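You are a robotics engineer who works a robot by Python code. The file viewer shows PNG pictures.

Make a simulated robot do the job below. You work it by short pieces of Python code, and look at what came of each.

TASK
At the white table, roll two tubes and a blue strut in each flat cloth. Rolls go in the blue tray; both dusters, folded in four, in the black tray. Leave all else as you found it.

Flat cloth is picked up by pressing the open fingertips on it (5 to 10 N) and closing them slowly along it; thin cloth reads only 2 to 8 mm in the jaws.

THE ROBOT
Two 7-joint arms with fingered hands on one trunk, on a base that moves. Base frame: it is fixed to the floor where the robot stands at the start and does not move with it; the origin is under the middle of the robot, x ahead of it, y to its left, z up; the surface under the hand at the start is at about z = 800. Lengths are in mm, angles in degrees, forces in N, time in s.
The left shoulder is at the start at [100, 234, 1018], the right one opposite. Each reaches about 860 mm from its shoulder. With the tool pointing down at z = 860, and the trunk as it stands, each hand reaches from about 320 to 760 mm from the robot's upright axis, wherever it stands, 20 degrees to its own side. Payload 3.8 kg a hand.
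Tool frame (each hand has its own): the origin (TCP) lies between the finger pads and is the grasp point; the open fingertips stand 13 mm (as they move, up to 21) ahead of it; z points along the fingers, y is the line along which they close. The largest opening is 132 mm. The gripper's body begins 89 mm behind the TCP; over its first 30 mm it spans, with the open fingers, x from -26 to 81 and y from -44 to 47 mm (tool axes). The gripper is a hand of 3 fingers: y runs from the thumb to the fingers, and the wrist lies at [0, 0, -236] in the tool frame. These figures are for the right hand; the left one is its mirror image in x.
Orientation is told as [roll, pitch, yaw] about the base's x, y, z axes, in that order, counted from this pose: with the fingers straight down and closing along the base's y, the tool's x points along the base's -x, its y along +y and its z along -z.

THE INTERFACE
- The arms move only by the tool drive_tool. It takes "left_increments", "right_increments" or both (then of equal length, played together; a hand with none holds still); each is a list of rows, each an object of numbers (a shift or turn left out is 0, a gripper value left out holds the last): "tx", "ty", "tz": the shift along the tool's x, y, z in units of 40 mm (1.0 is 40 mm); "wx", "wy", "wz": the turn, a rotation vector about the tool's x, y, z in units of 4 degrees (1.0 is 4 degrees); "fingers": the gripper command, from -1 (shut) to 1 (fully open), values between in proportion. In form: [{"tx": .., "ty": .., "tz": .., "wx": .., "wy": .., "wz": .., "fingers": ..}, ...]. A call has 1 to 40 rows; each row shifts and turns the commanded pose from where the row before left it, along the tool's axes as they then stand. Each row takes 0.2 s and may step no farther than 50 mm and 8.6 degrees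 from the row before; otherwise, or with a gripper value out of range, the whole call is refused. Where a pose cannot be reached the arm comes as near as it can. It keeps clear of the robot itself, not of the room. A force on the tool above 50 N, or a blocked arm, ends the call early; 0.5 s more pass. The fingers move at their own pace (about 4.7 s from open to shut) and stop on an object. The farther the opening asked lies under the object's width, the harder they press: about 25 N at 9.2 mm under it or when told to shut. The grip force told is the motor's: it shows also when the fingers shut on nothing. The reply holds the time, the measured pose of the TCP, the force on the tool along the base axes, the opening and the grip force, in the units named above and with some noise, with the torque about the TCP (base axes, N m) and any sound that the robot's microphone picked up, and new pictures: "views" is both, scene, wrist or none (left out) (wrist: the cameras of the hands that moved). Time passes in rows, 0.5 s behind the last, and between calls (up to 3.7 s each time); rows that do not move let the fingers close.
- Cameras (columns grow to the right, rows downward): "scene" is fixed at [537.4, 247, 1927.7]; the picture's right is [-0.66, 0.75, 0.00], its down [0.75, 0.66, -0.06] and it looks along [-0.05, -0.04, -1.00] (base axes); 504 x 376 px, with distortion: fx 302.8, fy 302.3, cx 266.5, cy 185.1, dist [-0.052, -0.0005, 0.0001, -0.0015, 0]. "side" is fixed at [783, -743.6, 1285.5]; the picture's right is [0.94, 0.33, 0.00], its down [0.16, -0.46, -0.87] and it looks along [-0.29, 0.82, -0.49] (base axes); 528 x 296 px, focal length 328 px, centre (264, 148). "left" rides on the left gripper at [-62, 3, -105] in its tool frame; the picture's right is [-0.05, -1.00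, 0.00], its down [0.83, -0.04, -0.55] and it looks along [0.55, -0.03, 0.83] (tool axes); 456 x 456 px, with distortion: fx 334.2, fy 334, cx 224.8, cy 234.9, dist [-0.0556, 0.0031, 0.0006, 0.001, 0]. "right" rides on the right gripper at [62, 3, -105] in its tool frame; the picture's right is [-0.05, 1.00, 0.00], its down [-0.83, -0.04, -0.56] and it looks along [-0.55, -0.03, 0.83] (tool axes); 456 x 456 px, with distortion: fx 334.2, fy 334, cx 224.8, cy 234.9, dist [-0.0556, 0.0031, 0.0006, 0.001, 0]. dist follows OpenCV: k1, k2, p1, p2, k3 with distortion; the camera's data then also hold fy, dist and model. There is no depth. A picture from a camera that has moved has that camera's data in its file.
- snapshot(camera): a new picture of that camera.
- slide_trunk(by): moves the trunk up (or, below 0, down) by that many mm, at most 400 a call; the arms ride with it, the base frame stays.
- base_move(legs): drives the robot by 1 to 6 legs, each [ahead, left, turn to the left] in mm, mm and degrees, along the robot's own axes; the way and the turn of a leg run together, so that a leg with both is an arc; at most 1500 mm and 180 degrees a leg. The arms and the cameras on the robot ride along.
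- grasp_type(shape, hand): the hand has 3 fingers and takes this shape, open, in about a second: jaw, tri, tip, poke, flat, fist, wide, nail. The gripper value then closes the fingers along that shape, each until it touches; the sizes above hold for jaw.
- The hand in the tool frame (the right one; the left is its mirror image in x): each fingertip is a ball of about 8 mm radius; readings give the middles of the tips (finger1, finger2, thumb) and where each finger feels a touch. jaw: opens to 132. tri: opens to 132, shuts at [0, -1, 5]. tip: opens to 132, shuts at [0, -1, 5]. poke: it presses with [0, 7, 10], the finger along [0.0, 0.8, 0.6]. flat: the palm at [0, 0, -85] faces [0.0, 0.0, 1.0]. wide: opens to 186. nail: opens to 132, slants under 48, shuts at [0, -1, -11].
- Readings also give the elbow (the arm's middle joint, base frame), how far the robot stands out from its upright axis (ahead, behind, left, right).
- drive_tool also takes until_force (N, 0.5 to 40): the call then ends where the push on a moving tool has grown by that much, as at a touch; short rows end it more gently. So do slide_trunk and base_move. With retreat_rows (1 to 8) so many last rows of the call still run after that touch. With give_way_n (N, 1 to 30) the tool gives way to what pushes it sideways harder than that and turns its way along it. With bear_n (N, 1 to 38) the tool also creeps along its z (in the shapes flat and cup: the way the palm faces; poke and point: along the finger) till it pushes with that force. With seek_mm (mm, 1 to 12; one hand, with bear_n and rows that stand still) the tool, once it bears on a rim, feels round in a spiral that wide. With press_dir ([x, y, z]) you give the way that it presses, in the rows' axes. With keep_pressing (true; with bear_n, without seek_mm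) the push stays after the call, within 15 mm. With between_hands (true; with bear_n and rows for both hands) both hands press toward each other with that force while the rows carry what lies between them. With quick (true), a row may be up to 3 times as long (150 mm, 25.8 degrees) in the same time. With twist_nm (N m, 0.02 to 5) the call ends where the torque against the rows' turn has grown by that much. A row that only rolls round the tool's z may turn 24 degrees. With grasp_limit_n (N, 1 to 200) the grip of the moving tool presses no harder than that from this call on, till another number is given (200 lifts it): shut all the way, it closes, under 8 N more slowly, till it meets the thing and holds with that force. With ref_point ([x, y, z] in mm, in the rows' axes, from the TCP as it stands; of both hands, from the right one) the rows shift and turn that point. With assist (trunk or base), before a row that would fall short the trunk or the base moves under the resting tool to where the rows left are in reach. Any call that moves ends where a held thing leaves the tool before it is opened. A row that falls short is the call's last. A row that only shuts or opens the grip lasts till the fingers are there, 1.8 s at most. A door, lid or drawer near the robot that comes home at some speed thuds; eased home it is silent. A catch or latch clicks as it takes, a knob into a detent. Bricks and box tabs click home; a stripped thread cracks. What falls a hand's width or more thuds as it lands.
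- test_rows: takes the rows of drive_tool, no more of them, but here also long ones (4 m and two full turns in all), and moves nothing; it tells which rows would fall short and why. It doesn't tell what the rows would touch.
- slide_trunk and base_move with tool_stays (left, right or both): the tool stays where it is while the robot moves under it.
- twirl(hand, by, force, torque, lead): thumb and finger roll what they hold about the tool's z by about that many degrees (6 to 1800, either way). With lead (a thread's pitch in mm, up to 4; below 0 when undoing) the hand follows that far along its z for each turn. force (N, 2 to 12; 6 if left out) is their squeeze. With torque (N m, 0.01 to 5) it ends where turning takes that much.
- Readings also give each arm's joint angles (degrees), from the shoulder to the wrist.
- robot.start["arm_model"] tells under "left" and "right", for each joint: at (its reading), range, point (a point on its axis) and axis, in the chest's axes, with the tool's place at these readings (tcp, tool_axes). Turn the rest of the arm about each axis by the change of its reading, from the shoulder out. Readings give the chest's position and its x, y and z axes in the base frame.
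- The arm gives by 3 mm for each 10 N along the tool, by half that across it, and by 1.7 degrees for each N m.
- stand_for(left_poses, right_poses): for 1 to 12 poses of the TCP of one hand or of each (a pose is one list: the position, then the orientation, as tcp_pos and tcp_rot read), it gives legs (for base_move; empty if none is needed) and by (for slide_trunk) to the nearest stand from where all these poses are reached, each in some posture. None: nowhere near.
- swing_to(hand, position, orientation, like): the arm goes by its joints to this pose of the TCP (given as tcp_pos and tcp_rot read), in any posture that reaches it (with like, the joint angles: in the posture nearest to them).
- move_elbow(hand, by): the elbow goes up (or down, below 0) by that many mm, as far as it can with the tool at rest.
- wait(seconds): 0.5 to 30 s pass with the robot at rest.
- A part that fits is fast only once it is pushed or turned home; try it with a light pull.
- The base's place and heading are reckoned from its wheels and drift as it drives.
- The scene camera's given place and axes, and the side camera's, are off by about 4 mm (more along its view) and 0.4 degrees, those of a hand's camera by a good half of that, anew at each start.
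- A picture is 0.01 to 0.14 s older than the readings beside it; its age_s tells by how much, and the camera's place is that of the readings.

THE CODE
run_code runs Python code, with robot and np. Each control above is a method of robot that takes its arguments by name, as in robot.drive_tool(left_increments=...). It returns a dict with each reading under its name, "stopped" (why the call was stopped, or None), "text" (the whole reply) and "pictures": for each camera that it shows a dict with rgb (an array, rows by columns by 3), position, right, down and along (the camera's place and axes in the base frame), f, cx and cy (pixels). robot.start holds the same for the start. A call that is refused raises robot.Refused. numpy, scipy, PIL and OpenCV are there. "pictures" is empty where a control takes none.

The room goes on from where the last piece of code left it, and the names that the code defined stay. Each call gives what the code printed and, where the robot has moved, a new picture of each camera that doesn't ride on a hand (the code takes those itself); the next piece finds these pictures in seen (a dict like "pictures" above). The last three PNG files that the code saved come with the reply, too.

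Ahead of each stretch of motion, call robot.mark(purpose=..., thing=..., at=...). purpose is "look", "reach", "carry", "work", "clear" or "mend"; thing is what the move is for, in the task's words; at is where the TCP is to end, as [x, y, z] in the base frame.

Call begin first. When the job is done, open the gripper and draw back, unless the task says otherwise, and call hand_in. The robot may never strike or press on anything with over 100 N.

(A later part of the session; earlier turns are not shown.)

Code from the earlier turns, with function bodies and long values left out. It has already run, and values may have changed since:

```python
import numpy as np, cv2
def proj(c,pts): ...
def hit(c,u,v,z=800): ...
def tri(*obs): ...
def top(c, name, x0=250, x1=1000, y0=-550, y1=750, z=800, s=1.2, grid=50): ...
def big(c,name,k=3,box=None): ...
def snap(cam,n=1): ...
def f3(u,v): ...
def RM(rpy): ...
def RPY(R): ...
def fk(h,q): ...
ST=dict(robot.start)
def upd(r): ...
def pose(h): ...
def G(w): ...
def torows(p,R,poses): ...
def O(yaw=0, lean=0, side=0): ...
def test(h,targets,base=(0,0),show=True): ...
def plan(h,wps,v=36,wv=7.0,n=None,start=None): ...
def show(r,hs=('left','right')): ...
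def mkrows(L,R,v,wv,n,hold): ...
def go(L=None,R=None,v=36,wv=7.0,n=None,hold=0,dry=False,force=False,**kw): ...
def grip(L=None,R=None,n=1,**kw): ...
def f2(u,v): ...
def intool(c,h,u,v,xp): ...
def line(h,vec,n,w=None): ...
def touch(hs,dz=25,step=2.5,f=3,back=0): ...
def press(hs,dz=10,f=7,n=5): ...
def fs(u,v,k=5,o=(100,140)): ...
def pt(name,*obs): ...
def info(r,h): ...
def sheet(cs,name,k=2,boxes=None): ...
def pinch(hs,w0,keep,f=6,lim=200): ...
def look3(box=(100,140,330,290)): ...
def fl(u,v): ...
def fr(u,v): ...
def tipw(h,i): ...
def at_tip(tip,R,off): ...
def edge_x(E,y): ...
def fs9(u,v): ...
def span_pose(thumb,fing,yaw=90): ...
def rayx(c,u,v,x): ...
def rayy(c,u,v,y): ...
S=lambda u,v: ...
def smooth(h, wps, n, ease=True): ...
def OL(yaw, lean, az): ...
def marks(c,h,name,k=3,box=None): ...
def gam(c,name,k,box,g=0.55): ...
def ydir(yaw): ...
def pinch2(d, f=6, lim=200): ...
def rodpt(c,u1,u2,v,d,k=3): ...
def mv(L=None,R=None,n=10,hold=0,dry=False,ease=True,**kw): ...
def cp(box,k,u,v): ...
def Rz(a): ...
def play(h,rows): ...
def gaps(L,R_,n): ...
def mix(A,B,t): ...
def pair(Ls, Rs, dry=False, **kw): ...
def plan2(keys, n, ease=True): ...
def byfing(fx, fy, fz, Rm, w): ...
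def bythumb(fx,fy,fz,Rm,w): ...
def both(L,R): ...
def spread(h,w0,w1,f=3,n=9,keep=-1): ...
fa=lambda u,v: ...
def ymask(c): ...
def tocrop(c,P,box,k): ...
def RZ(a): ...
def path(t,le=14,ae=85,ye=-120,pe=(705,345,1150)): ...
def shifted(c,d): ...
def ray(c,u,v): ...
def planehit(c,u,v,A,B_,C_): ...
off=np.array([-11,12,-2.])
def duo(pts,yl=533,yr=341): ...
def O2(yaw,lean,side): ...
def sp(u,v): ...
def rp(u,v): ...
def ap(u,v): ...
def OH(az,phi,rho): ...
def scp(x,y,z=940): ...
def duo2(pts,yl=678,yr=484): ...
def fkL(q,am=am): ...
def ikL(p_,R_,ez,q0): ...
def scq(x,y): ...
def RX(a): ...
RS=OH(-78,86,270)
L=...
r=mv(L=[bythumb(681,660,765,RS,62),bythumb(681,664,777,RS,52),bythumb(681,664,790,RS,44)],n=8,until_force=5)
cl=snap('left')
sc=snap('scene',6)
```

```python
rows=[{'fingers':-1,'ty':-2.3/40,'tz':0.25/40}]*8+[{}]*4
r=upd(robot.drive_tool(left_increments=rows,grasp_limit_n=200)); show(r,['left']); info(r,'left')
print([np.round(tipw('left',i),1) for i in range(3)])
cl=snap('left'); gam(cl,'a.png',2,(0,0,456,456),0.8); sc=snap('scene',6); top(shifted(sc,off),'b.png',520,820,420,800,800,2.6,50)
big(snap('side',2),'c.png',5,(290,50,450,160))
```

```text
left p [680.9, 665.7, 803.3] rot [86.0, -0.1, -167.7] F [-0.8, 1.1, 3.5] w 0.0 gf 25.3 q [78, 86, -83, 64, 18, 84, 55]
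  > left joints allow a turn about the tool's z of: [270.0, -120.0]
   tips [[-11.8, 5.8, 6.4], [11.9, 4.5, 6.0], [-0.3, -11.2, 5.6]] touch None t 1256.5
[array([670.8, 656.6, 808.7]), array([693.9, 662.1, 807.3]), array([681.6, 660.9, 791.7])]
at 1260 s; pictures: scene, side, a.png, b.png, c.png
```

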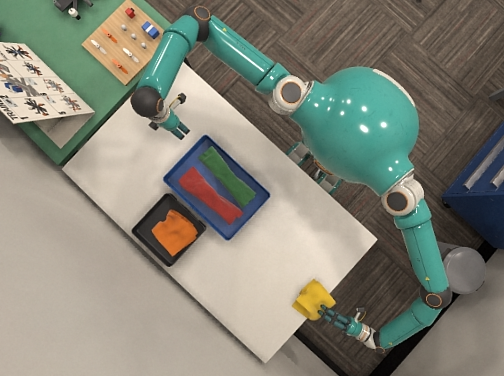

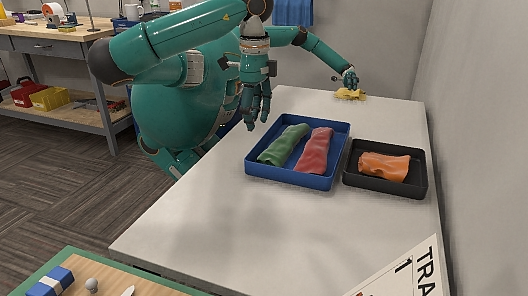

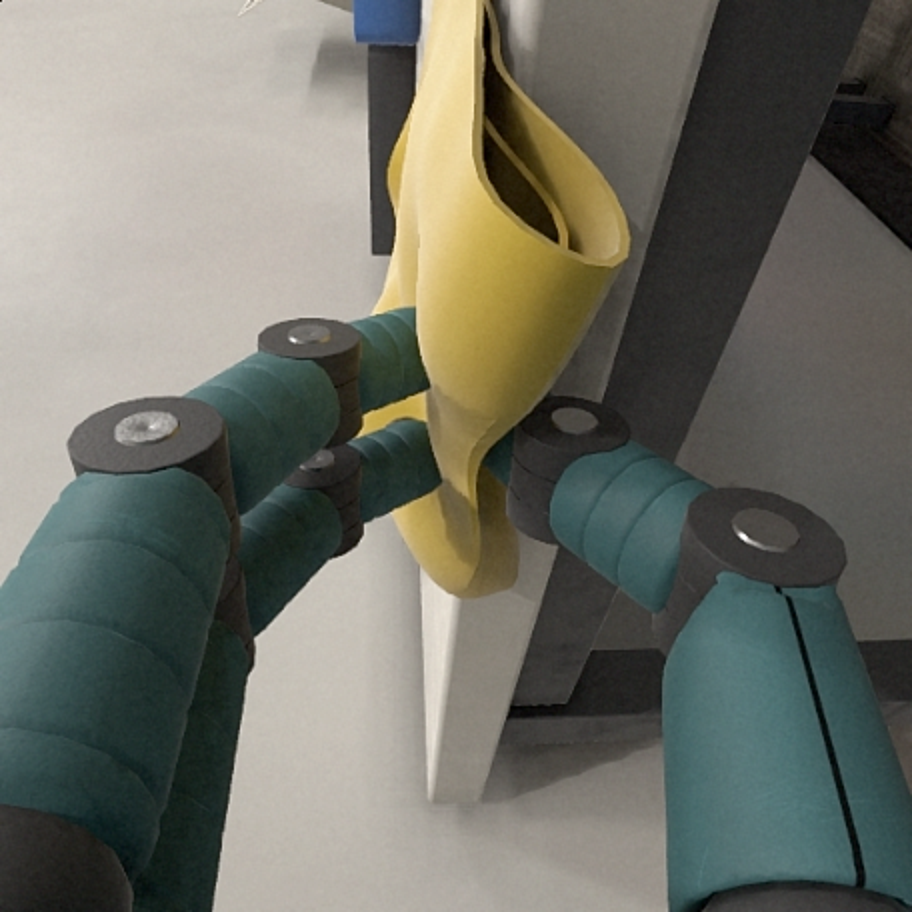

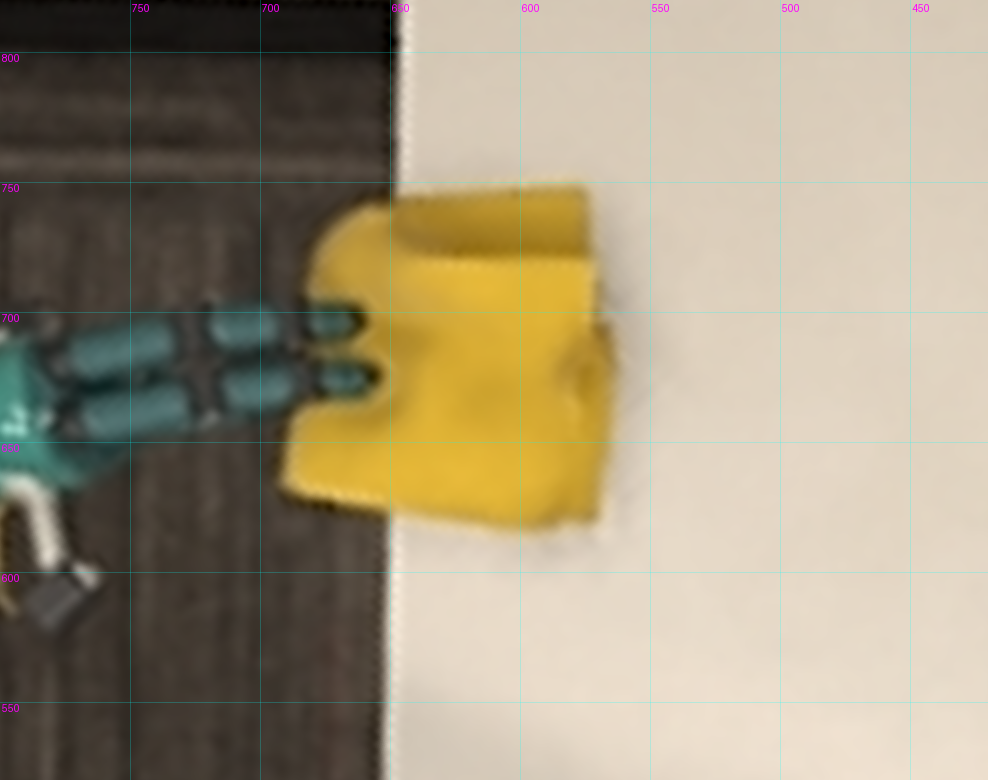

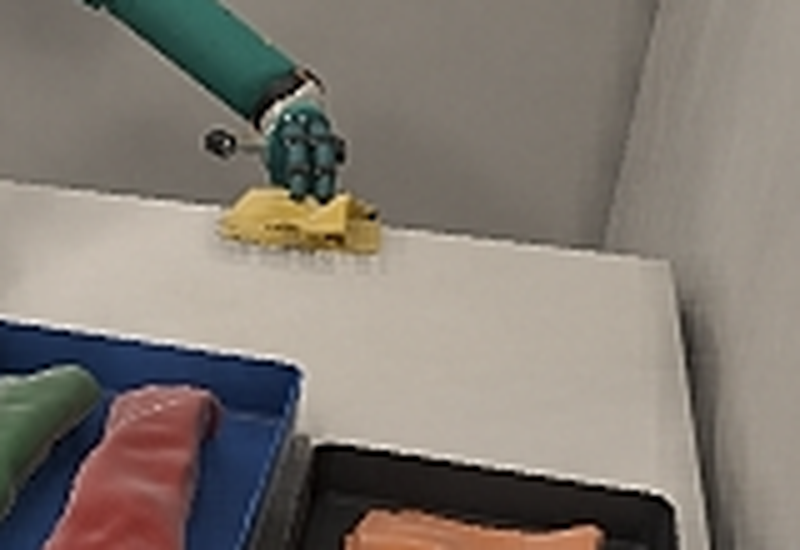

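```python
robot.mark(purpose='carry',thing='yellow duster',at=[700,560,945])
L=[((681,668,818),RS),((681,658,865),OH(-78,84,270)),((686,622,915),OH(-72,82,270)),((700,560,945),OH(-60,80,270))]
mv(L=L,n=14,dry=True)
r=mv(L=L,n=14); info(r,'left')
cl=snap('left'); gam(cl,'a.png',2,(0,0,456,456),0.8); sc=snap('scene',6); top(shifted(sc,off),'b.png',560,860,380,760,900,2.6,50)
big(snap('side',2),'c.png',5,(290,20,450,130))
```

```text
14 [(18.2, 2.8)] every row is in reach
left p [699.6, 559.7, 944.2] rot [80.0, 0.3, -150.1] F [-0.3, -0.4, 0.3] w 0.0 gf 25.1 q [89, 107, -73, 110, 20, 35, 69]
  > left joints allow a turn about the tool's z of: [240.0, -100.0]
   tips [[-11.7, 4.8, 6.4], [11.9, 4.5, 6.0], [-0.3, -11.2, 5.6]] touch None t 1263.3
at 1266 s; pictures: scene, side, a.png, b.png, c.png
```

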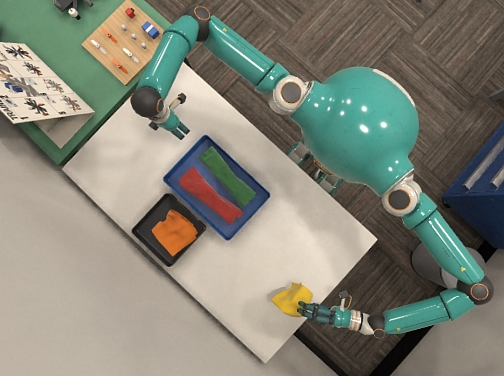

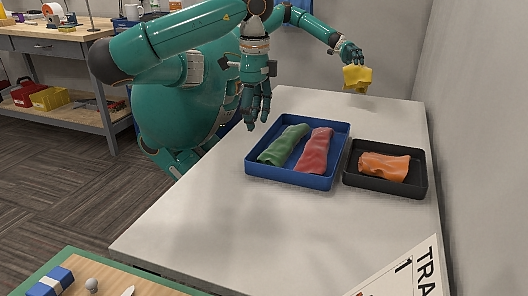

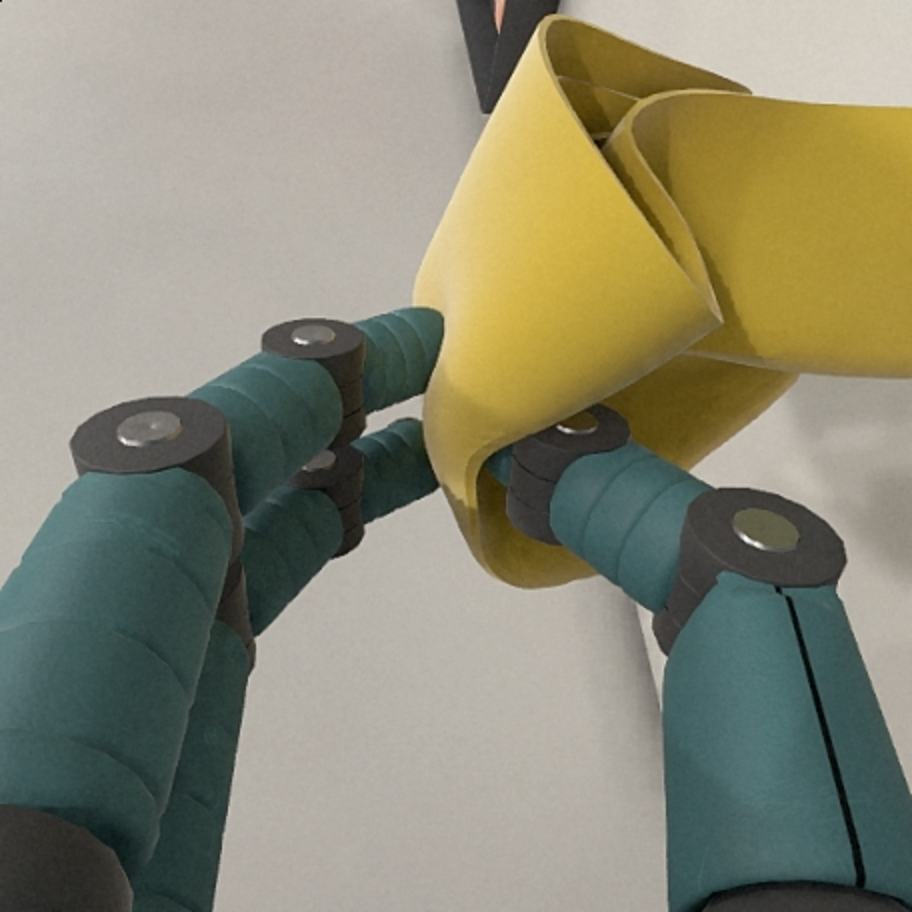

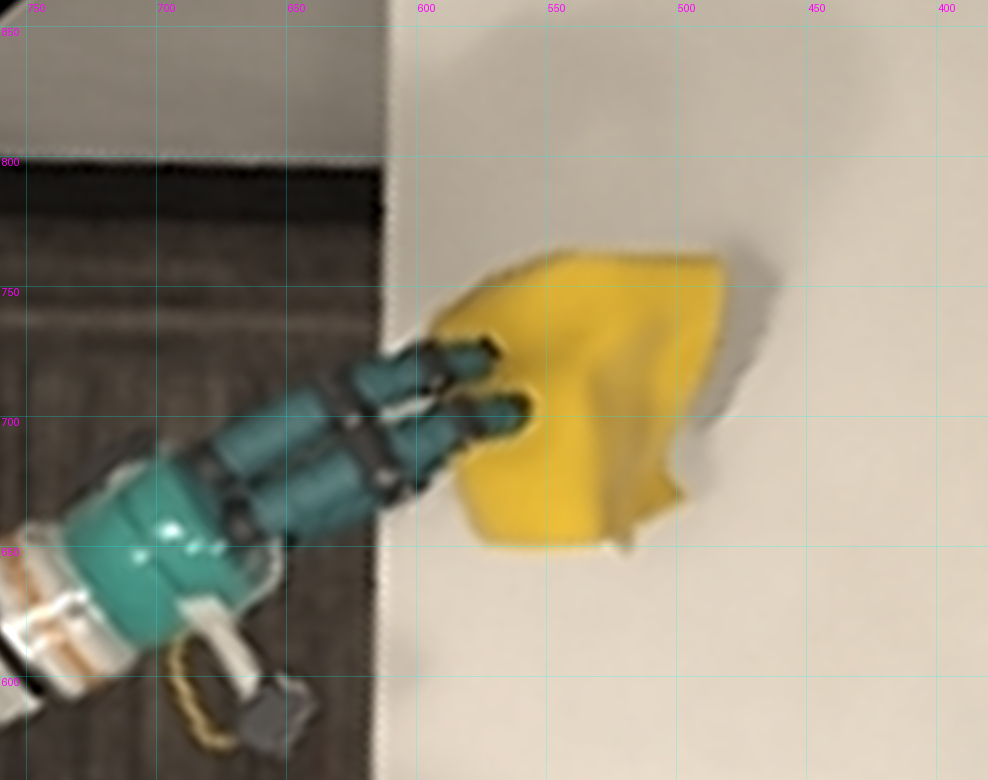

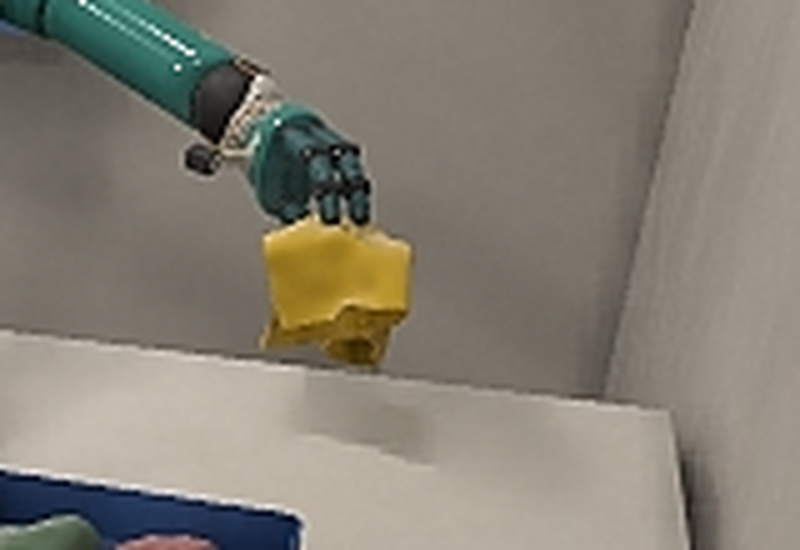

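```python
print({k:v for k,v in ST.items() if 'elbow' in k or 'base' in k or 'stand' in k})
lay=[((829,260,965),RX(78)@RS),((829,205,930),RX(84)@RS),((829,150,922),RX(90)@RS),((829,110,912),RX(97)@RS),((829,88,890),RX(104)@RS),((829,68,866),RX(110)@RS),((829,52,850),RX(114)@RS),((829,40,842),RX(116)@RS),((829,5,850),RX(114)@RS)]
for by in (63,13,-37,-87):
    print(by,test('left',lay,base=(140.4,by))[:260])
sc=snap('scene',8); top(shifted(sc,off),'b.png',690,990,-110,240,845,3,50)
```

```text
{'left_elbow': [317.0, 857.0, 1082.9], 'right_elbow': [284.0, -227.0, 1115.9], 'stands out': [580.0, 290.0, 620.0, 610.0]}
63 left hand would fall short: row 6, 7, 8, 9 (row 6: the arm is stretched; short by 11.0 mm and 2.0 degrees; no clear posture reaches the last pose from here; it does with the base 71.0 mm ahead and -71.0 to the left; it does with the tool turned by [0.0, -27.0,
13 left hand would fall short: row 8, 9 (row 8: the arm is stretched; short by 7.0 mm and 1.0 degrees; no clear posture reaches the last pose from here; it does with the base 100.0 mm ahead and 0.0 to the left; it does with the tool turned by [0.0, -27.0, -14.0] 
-37 every row is in reach
-87 every row is in reach
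at 1273 s; pictures: scene, side, b.png
```

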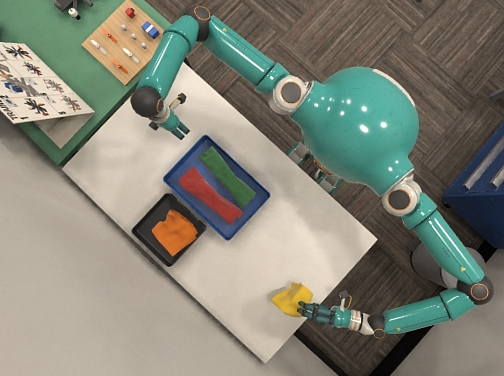

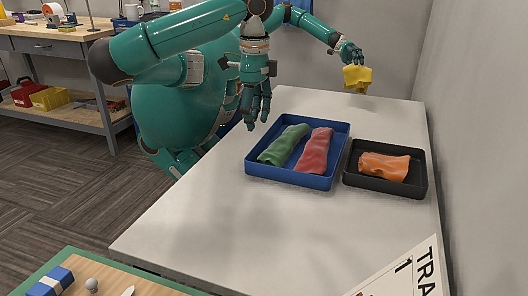

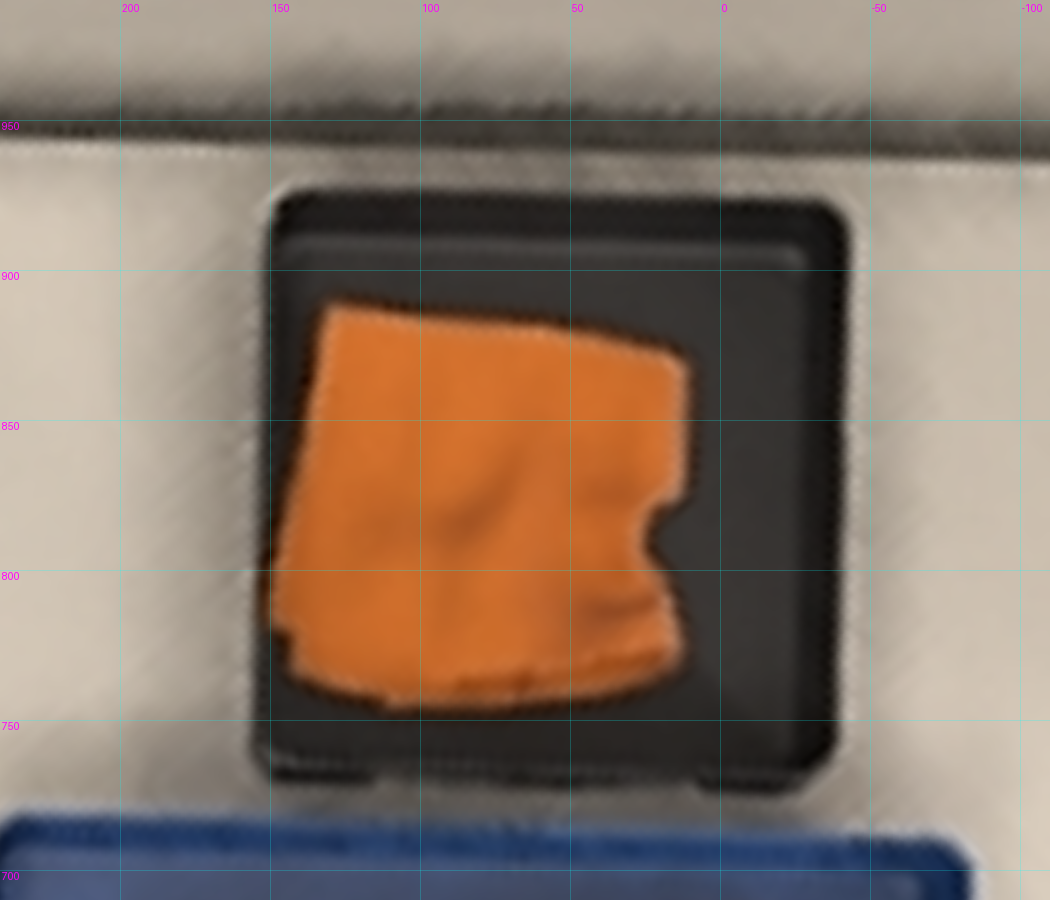

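```python
sd=snap('side',2)
pt('poster corner',(sc,93,113),(sd,435,233))
big(sc,'a.png',4,(0,0,220,200))
```

```text
poster corner [ 785.6 -389.1  982.6] [96.1 96.1]
at 1277 s; pictures: a.png
```

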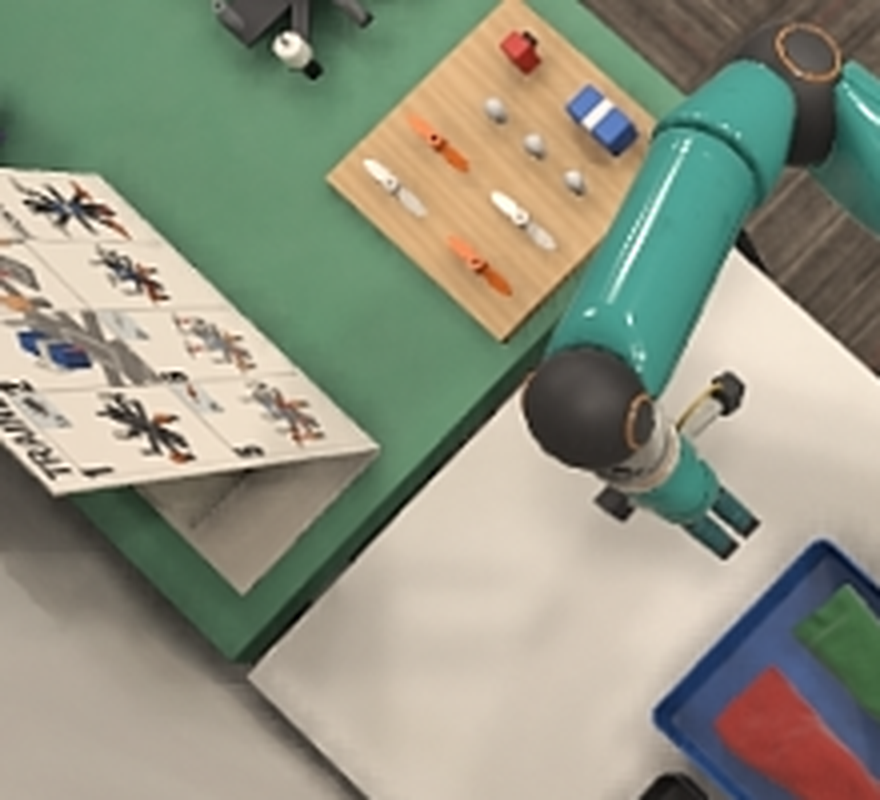

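```python
robot.mark(purpose='carry',thing='yellow duster',at=[827,210,965])
L=[((765,562,958),RX(38)@RS),((827,568,965),RX(76)@RS)]
mv(L=L,n=13,dry=True)
r=mv(L=L,n=13)
r=robot.base_move(legs=[[0,-358,0]],tool_stays='right'); upd(r); show(r); print(r['stopped']); print(r['text'][:700])
cl=snap('left'); gam(cl,'a.png',2,(0,0,456,456),0.8); sc=snap('scene',6); top(shifted(sc,off),'b.png',690,990,-60,320,845,2.8,50)
big(snap('side',2),'c.png',4,(300,60,500,220))
```

```text
13 [(12.4, 7.1)] every row is in reach
left p [826.5, 567.6, 965.0] rot [10.2, 11.7, -177.1] F [-0.6, -0.4, 0.4] w 0.0 gf 25.1 q [136, 65, -89, 61, -69, 85, 117]
  > left joints allow a turn about the tool's z of: [290.0, -60.0]
left p [829.2, 208.9, 965.1] rot [10.2, 11.8, -176.8] F [-0.4, -0.5, 0.5] w 0.0 gf 25.2 q [136, 65, -89, 61, -69, 84, 117]
right p [543.4, -122.8, 985.7] rot [0.1, 0.0, 0.4] F [0.4, 0.6, -0.5] w 31.1 gf 0.1 q [137, 60, -66, 114, 118, -101, 0]
None
time_s: 1288.4
left_tcp_pos: [829.2, 208.9, 965.1]
left_tcp_rot: [10.2, 11.8, -176.8]
left_wrist_force: [-0.4, -0.5, 0.5]
left_wrist_torque: [0.07, -0.03, 0.03]
left_width: 0.0
left_gripper_force: 25.2
left_shape: jaw
left_fingertips: [[-12.1, 4.1, 7.0], [12.0, 3.9, 5.8], [-0.3, -11.2, 5.6]]
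left_joint angles: [135.6, 64.9, -89.3, 60.9, -69.4, 84.3, 117.2]
left_elbow: [503.0, 346.0, 1135.0]
right_tcp_pos: [543.4, -122.8, 985.7]
right_tcp_rot: [0.1, 0.0, 0.4]
right_wrist_force: [0.4, 0.6, -0.5]
right_wrist_torque: [-0.1, 0.07, -0.01]
right_width: 31.1
right_gripper_force: 0.1
right_shape: jaw
right_fingertips: [[11.5, 23.9, 4.9], [-12.2, 24.2, 5.3], [0.4, -24.7, 4.3]]
right_joint angles: [137
at 1292 s; pictures: scene, side, a.png, b.png, c.png
```

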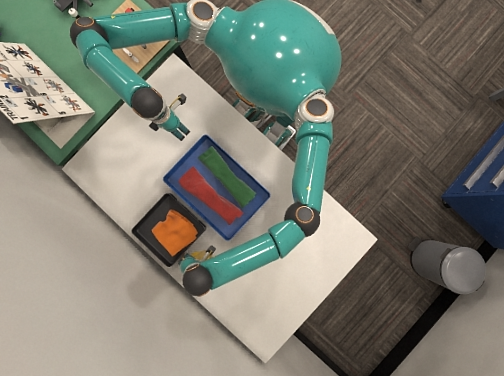

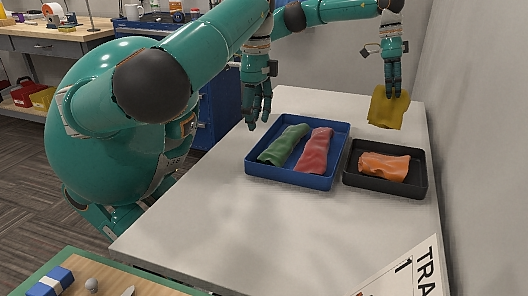

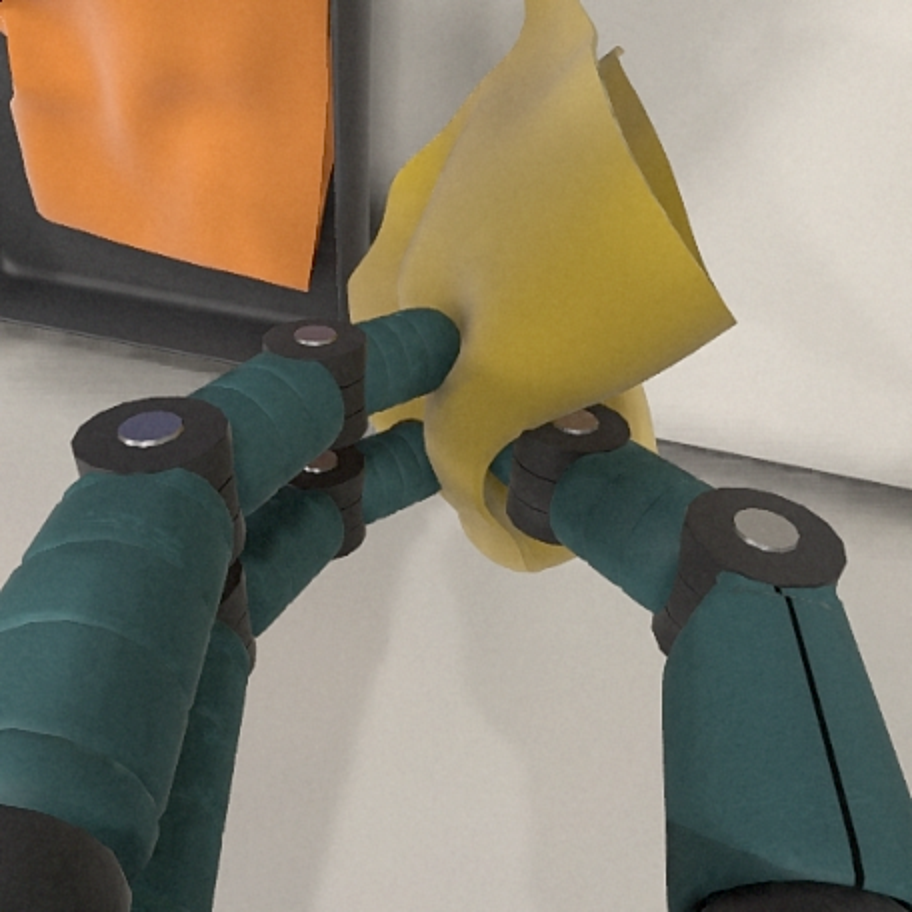

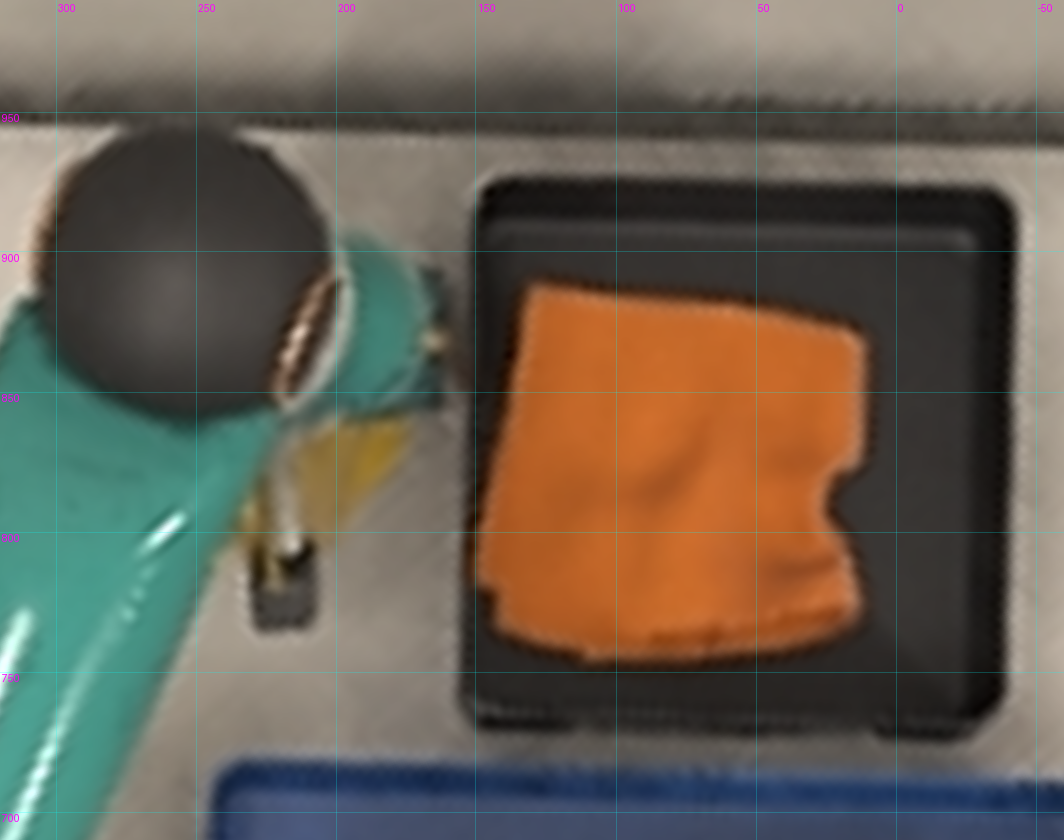

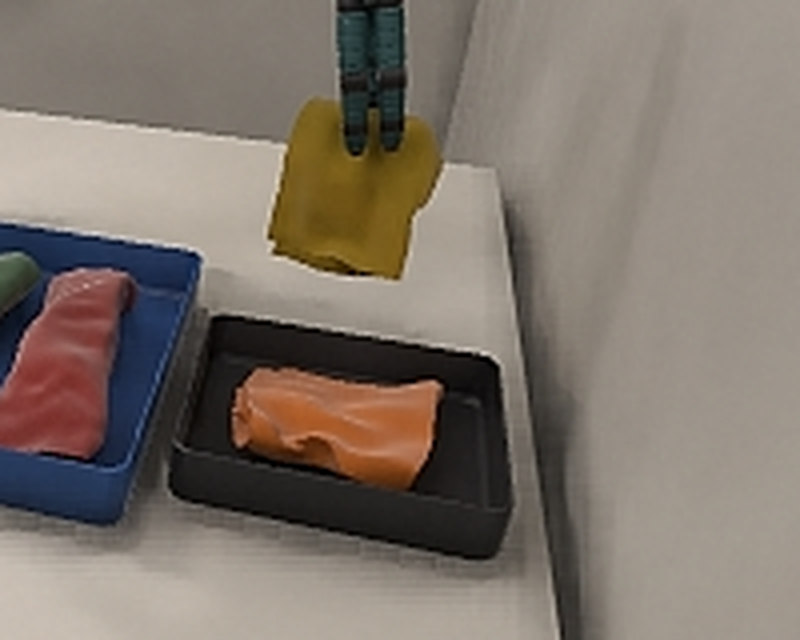

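```python
print(ST['right_elbow'])
sd=snap('side',2)
for nm,(u,v),z in [('or far-left',(308,291),815),('or far-right',(40,215),820),('rim L a',(368,100),845),('rim L b',(368,230),845),('rim far',(0,325),845),('rim far2',(260,365),845)]:
    print(nm,np.round(hit(cl,u/2,v/2,z),0))
for nm,(u,v) in [('tipmid',(375,150)),('botL',(270,248)),('botR',(400,278)),('topL',(300,105)),('topR',(440,160))]:
    print(nm,np.round(rayy(sd,300+u/4,60+v/4,205),0))
pt('or far-left',(cl,154,145.5),(sd,300+441/4,60+381/4))
pt('or far-right',(cl,20,107.5),(sd,300+412/4,60+487/4))
```

```text
[517.8, -412.0, 1150.9]
or far-left [901. 124. 815.]
or far-right [880.   8. 820.]
rim L a [812. 160. 845.]
rim L b [854. 160. 845.]
rim far [923. -12. 845.]
rim far2 [921. 112. 845.]
tipmid [836. 205. 957.]
botL [777. 205. 872.]
botR [871. 205. 862.]
topL [781. 205. 984.]
topR [879. 205. 955.]
or far-left [900.8 126.8 822.3] [4.1 4.1]
or far-right [884.7   2.  813.7] [1. 1.]
at 1296 s; pictures: none, as the robot has not moved
```

```python
robot.mark(purpose='carry',thing='yellow duster',at=[830,44,843])
L=[((830,200,935),RX(83)@RS),((830,162,921),RX(90)@RS),((830,120,910),RX(97)@RS),((830,96,890),RX(104)@RS),((830,78,868),RX(110)@RS)]
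mv(L=L,n=18,dry=True)
r=mv(L=L,n=18)
cs=[snap('left'),snap('right')]; sheet(cs,'a.png',1.7); sc=snap('scene',6); top(shifted(sc,off),'b.png',690,990,-60,320,845,2.8,50)
big(snap('side',2),'c.png',6,(325,100,455,215))
```

```text
18 [(13.2, 2.5)] every row is in reach
left p [829.3, 77.7, 867.9] rot [-24.4, 11.2, 175.9] F [-0.5, 0.0, 1.1] w 0.0 gf 25.2 q [136, 33, -102, 56, -88, 91, 136]
  > left joints allow a turn about the tool's z of: [300.0, -30.0]
at 1304 s; pictures: scene, side, a.png, b.png, c.png
```

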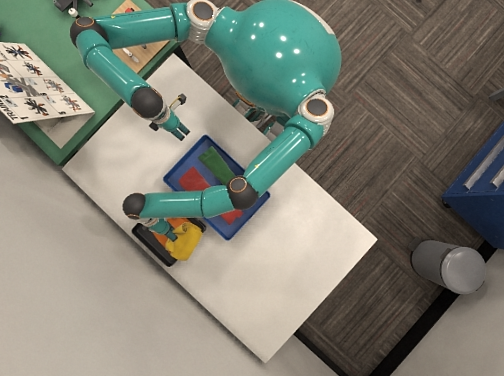

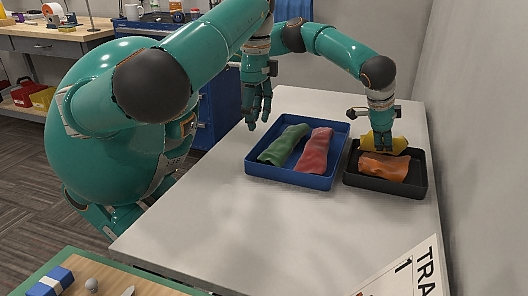

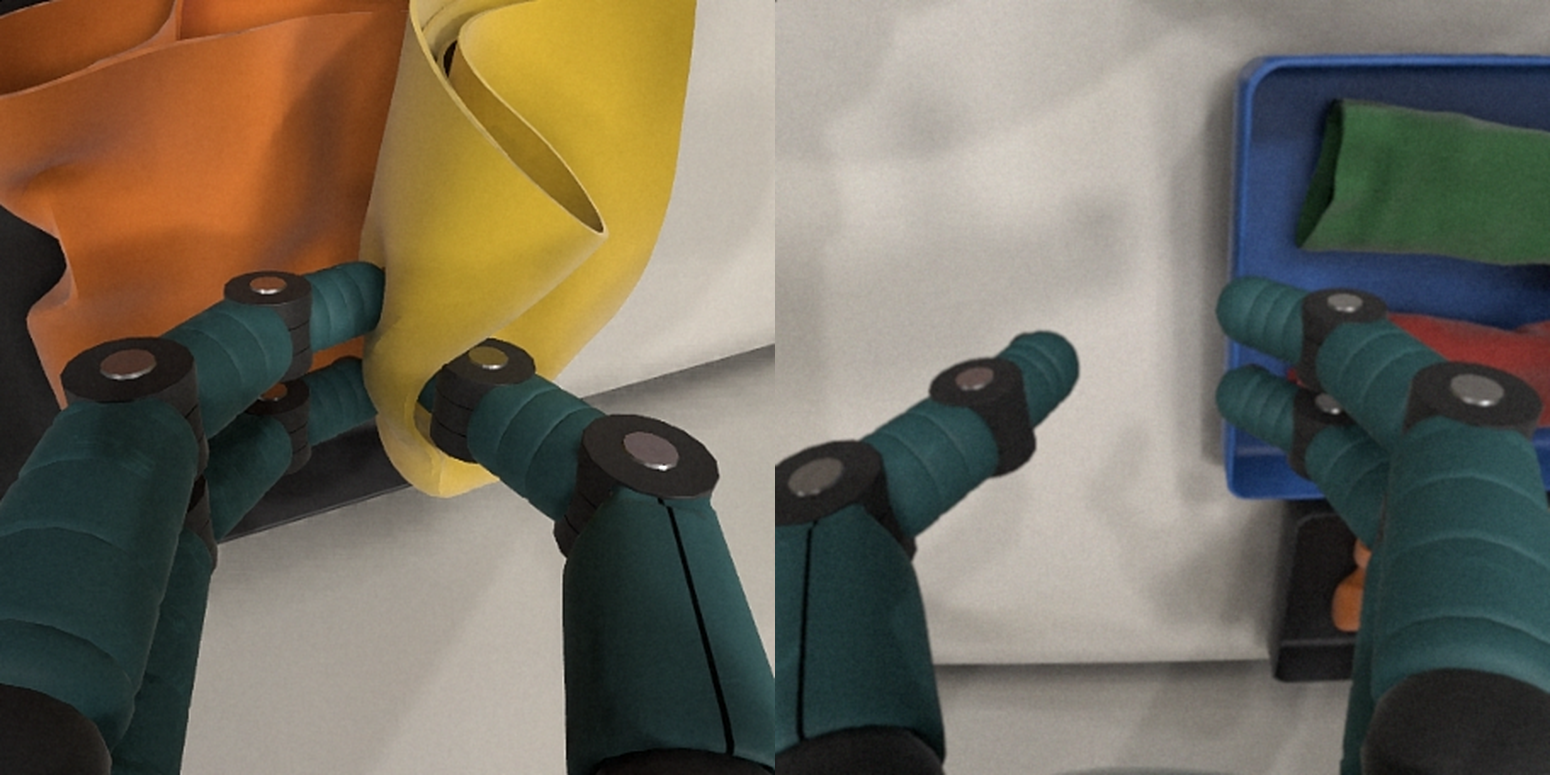

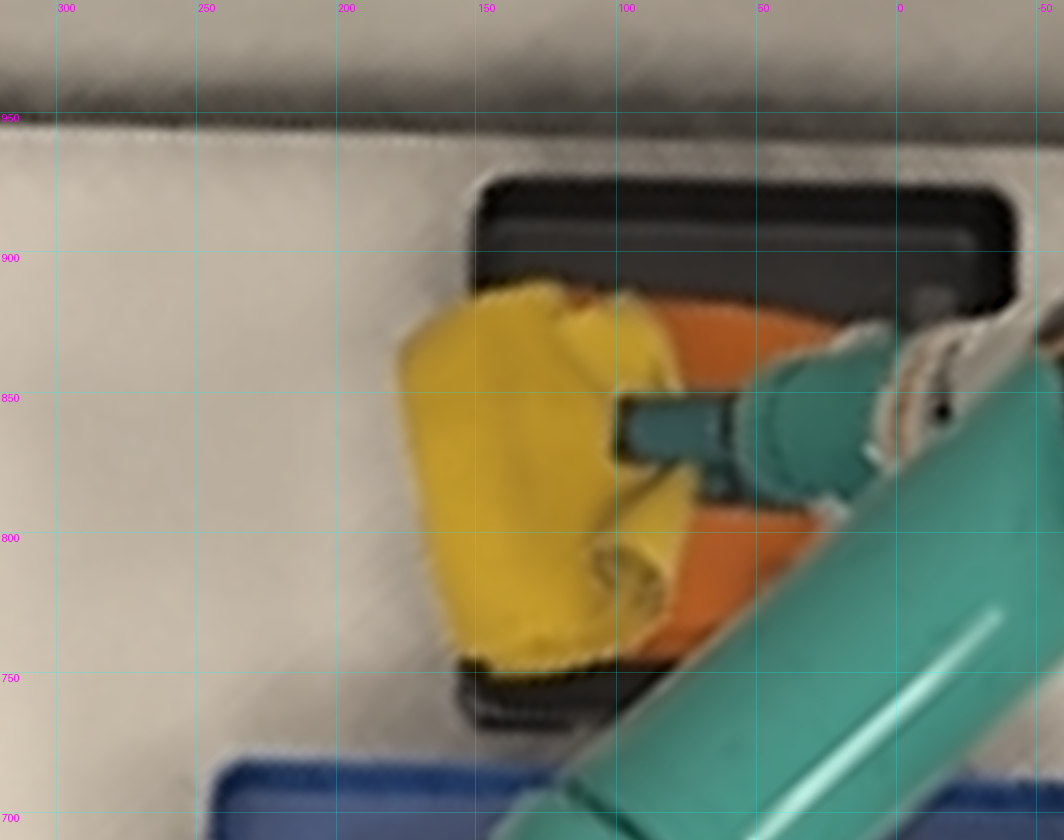

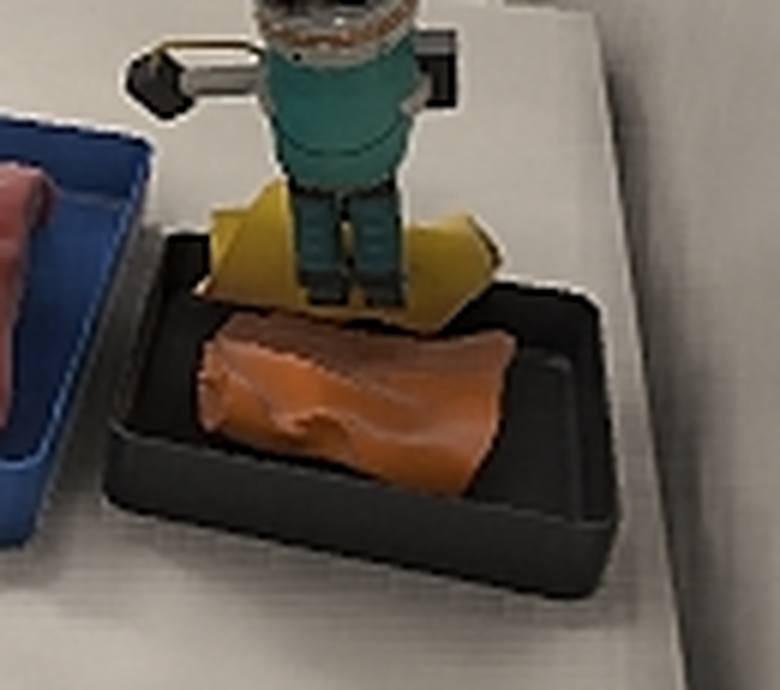

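```python
L=[((830,58,860),RX(114)@RS),((830,38,846),RX(118)@RS)]
mv(L=L,n=8,dry=True)
r=mv(L=L,n=8)
cl=snap('left'); gam(cl,'a.png',2,(0,0,456,456),0.8); sc=snap('scene',6); top(shifted(sc,off),'b.png',690,990,-60,320,835,2.8,50)
big(snap('side',2),'c.png',6,(325,100,455,215))
```

```text
8 [(7.0, 1.3)] every row is in reach
left p [830.2, 37.5, 845.5] rot [-32.5, 10.6, 174.3] F [0.0, -0.2, 0.4] w 0.0 gf 24.2 q [134, 19, -105, 41, -91, 94, 134]
  > left joints allow a turn about the tool's z of: [300.0, -40.0]
at 1313 s; pictures: scene, side, a.png, b.png, c.png
```

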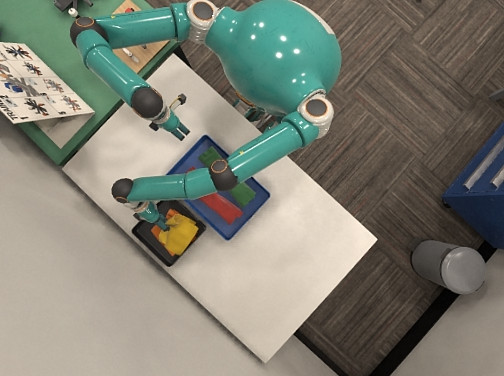

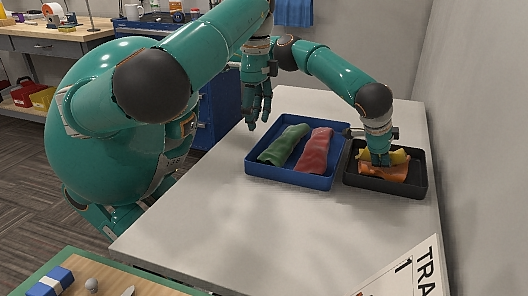

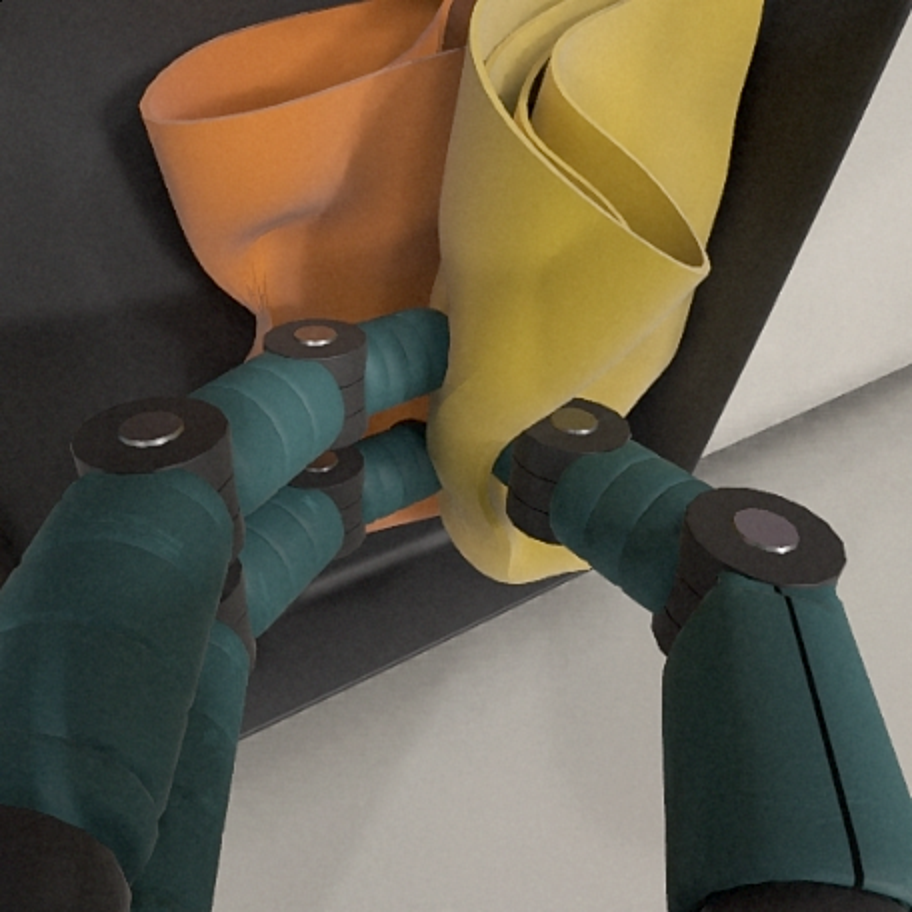

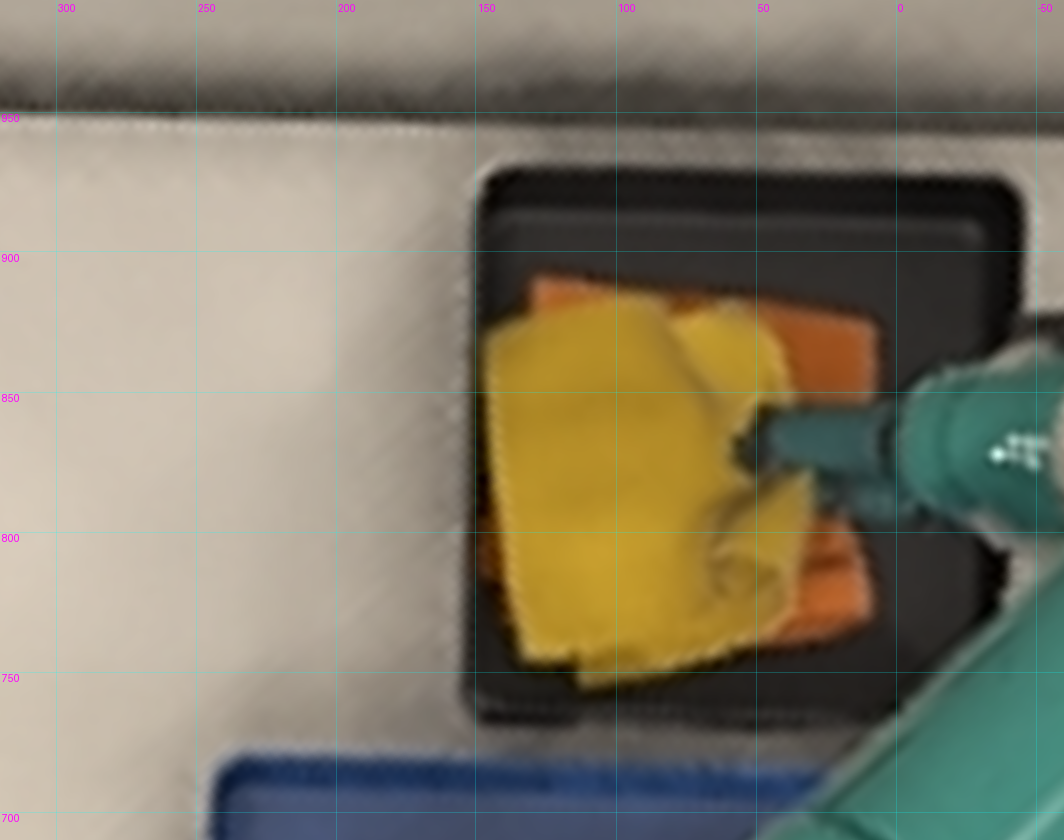

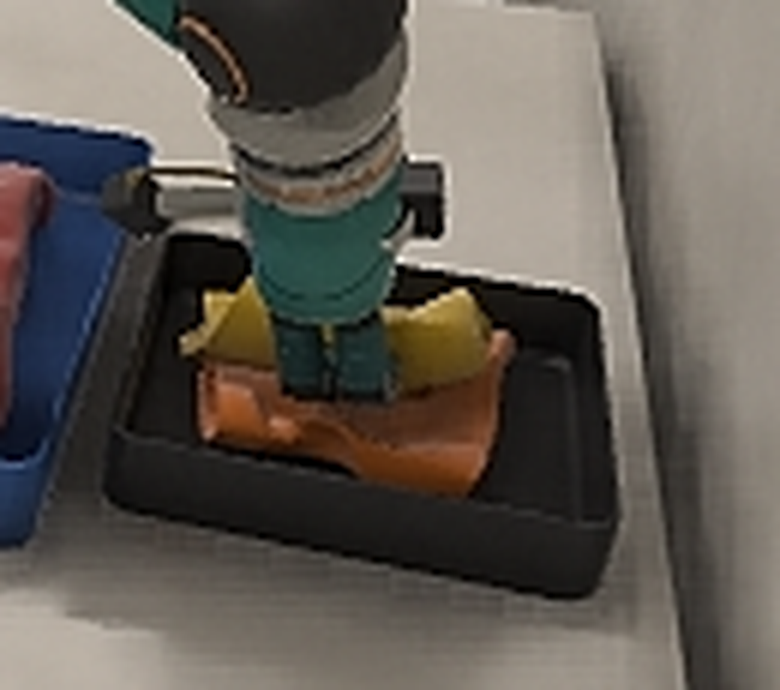

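```python
RF=RX(118)@RS
mv(L=[((831,32,843),RF)],n=3)
robot.mark(purpose='clear',thing='yellow duster',at=[825,12,890])
f0=(tipw('left',0)+tipw('left',1))/2; print(f0)
L=[byfing(f0[0],f0[1],f0[2],RF,10),byfing(f0[0],f0[1]-3,f0[2]+1,RF,18),byfing(f0[0],f0[1]-18,f0[2]+7,RX(115)@RS,20),byfing(f0[0]-1,f0[1]-34,f0[2]+17,RX(110)@RS,20),byfing(f0[0]-5,f0[1]-40,f0[2]+45,RX(104)@RS,22)]
mv(L=L,n=14,dry=True)
mv(L=L,n=14)
cl=snap('left'); gam(cl,'a.png',2,(0,0,456,456),0.8); sc=snap('scene',6); top(shifted(sc,off),'b.png',690,990,-60,320,835,2.8,50)
big(snap('side',2),'c.png',6,(325,100,455,215))
```

```text
left p [831.3, 32.5, 843.4] rot [-32.5, 10.6, 174.3] F [-0.1, 0.0, 0.7] w 0.0 gf 25.4 q [134, 18, -105, 39, -91, 94, 133]
  > left joints allow a turn about the tool's z of: [300.0, -40.0]
[832.63896604  32.43182887 835.97268402]
14 [(7.3, 1.8)] every row is in reach
left p [826.4, 9.4, 891.6] rot [-18.5, 11.5, 177.0] F [-0.6, -0.4, 0.7] w 22.1 gf 0.0 q [138, 25, -98, 45, -85, 92, 135]
  > left joints allow a turn about the tool's z of: [300.0, -30.0]
at 1322 s; pictures: scene, side, a.png, b.png, c.png
```

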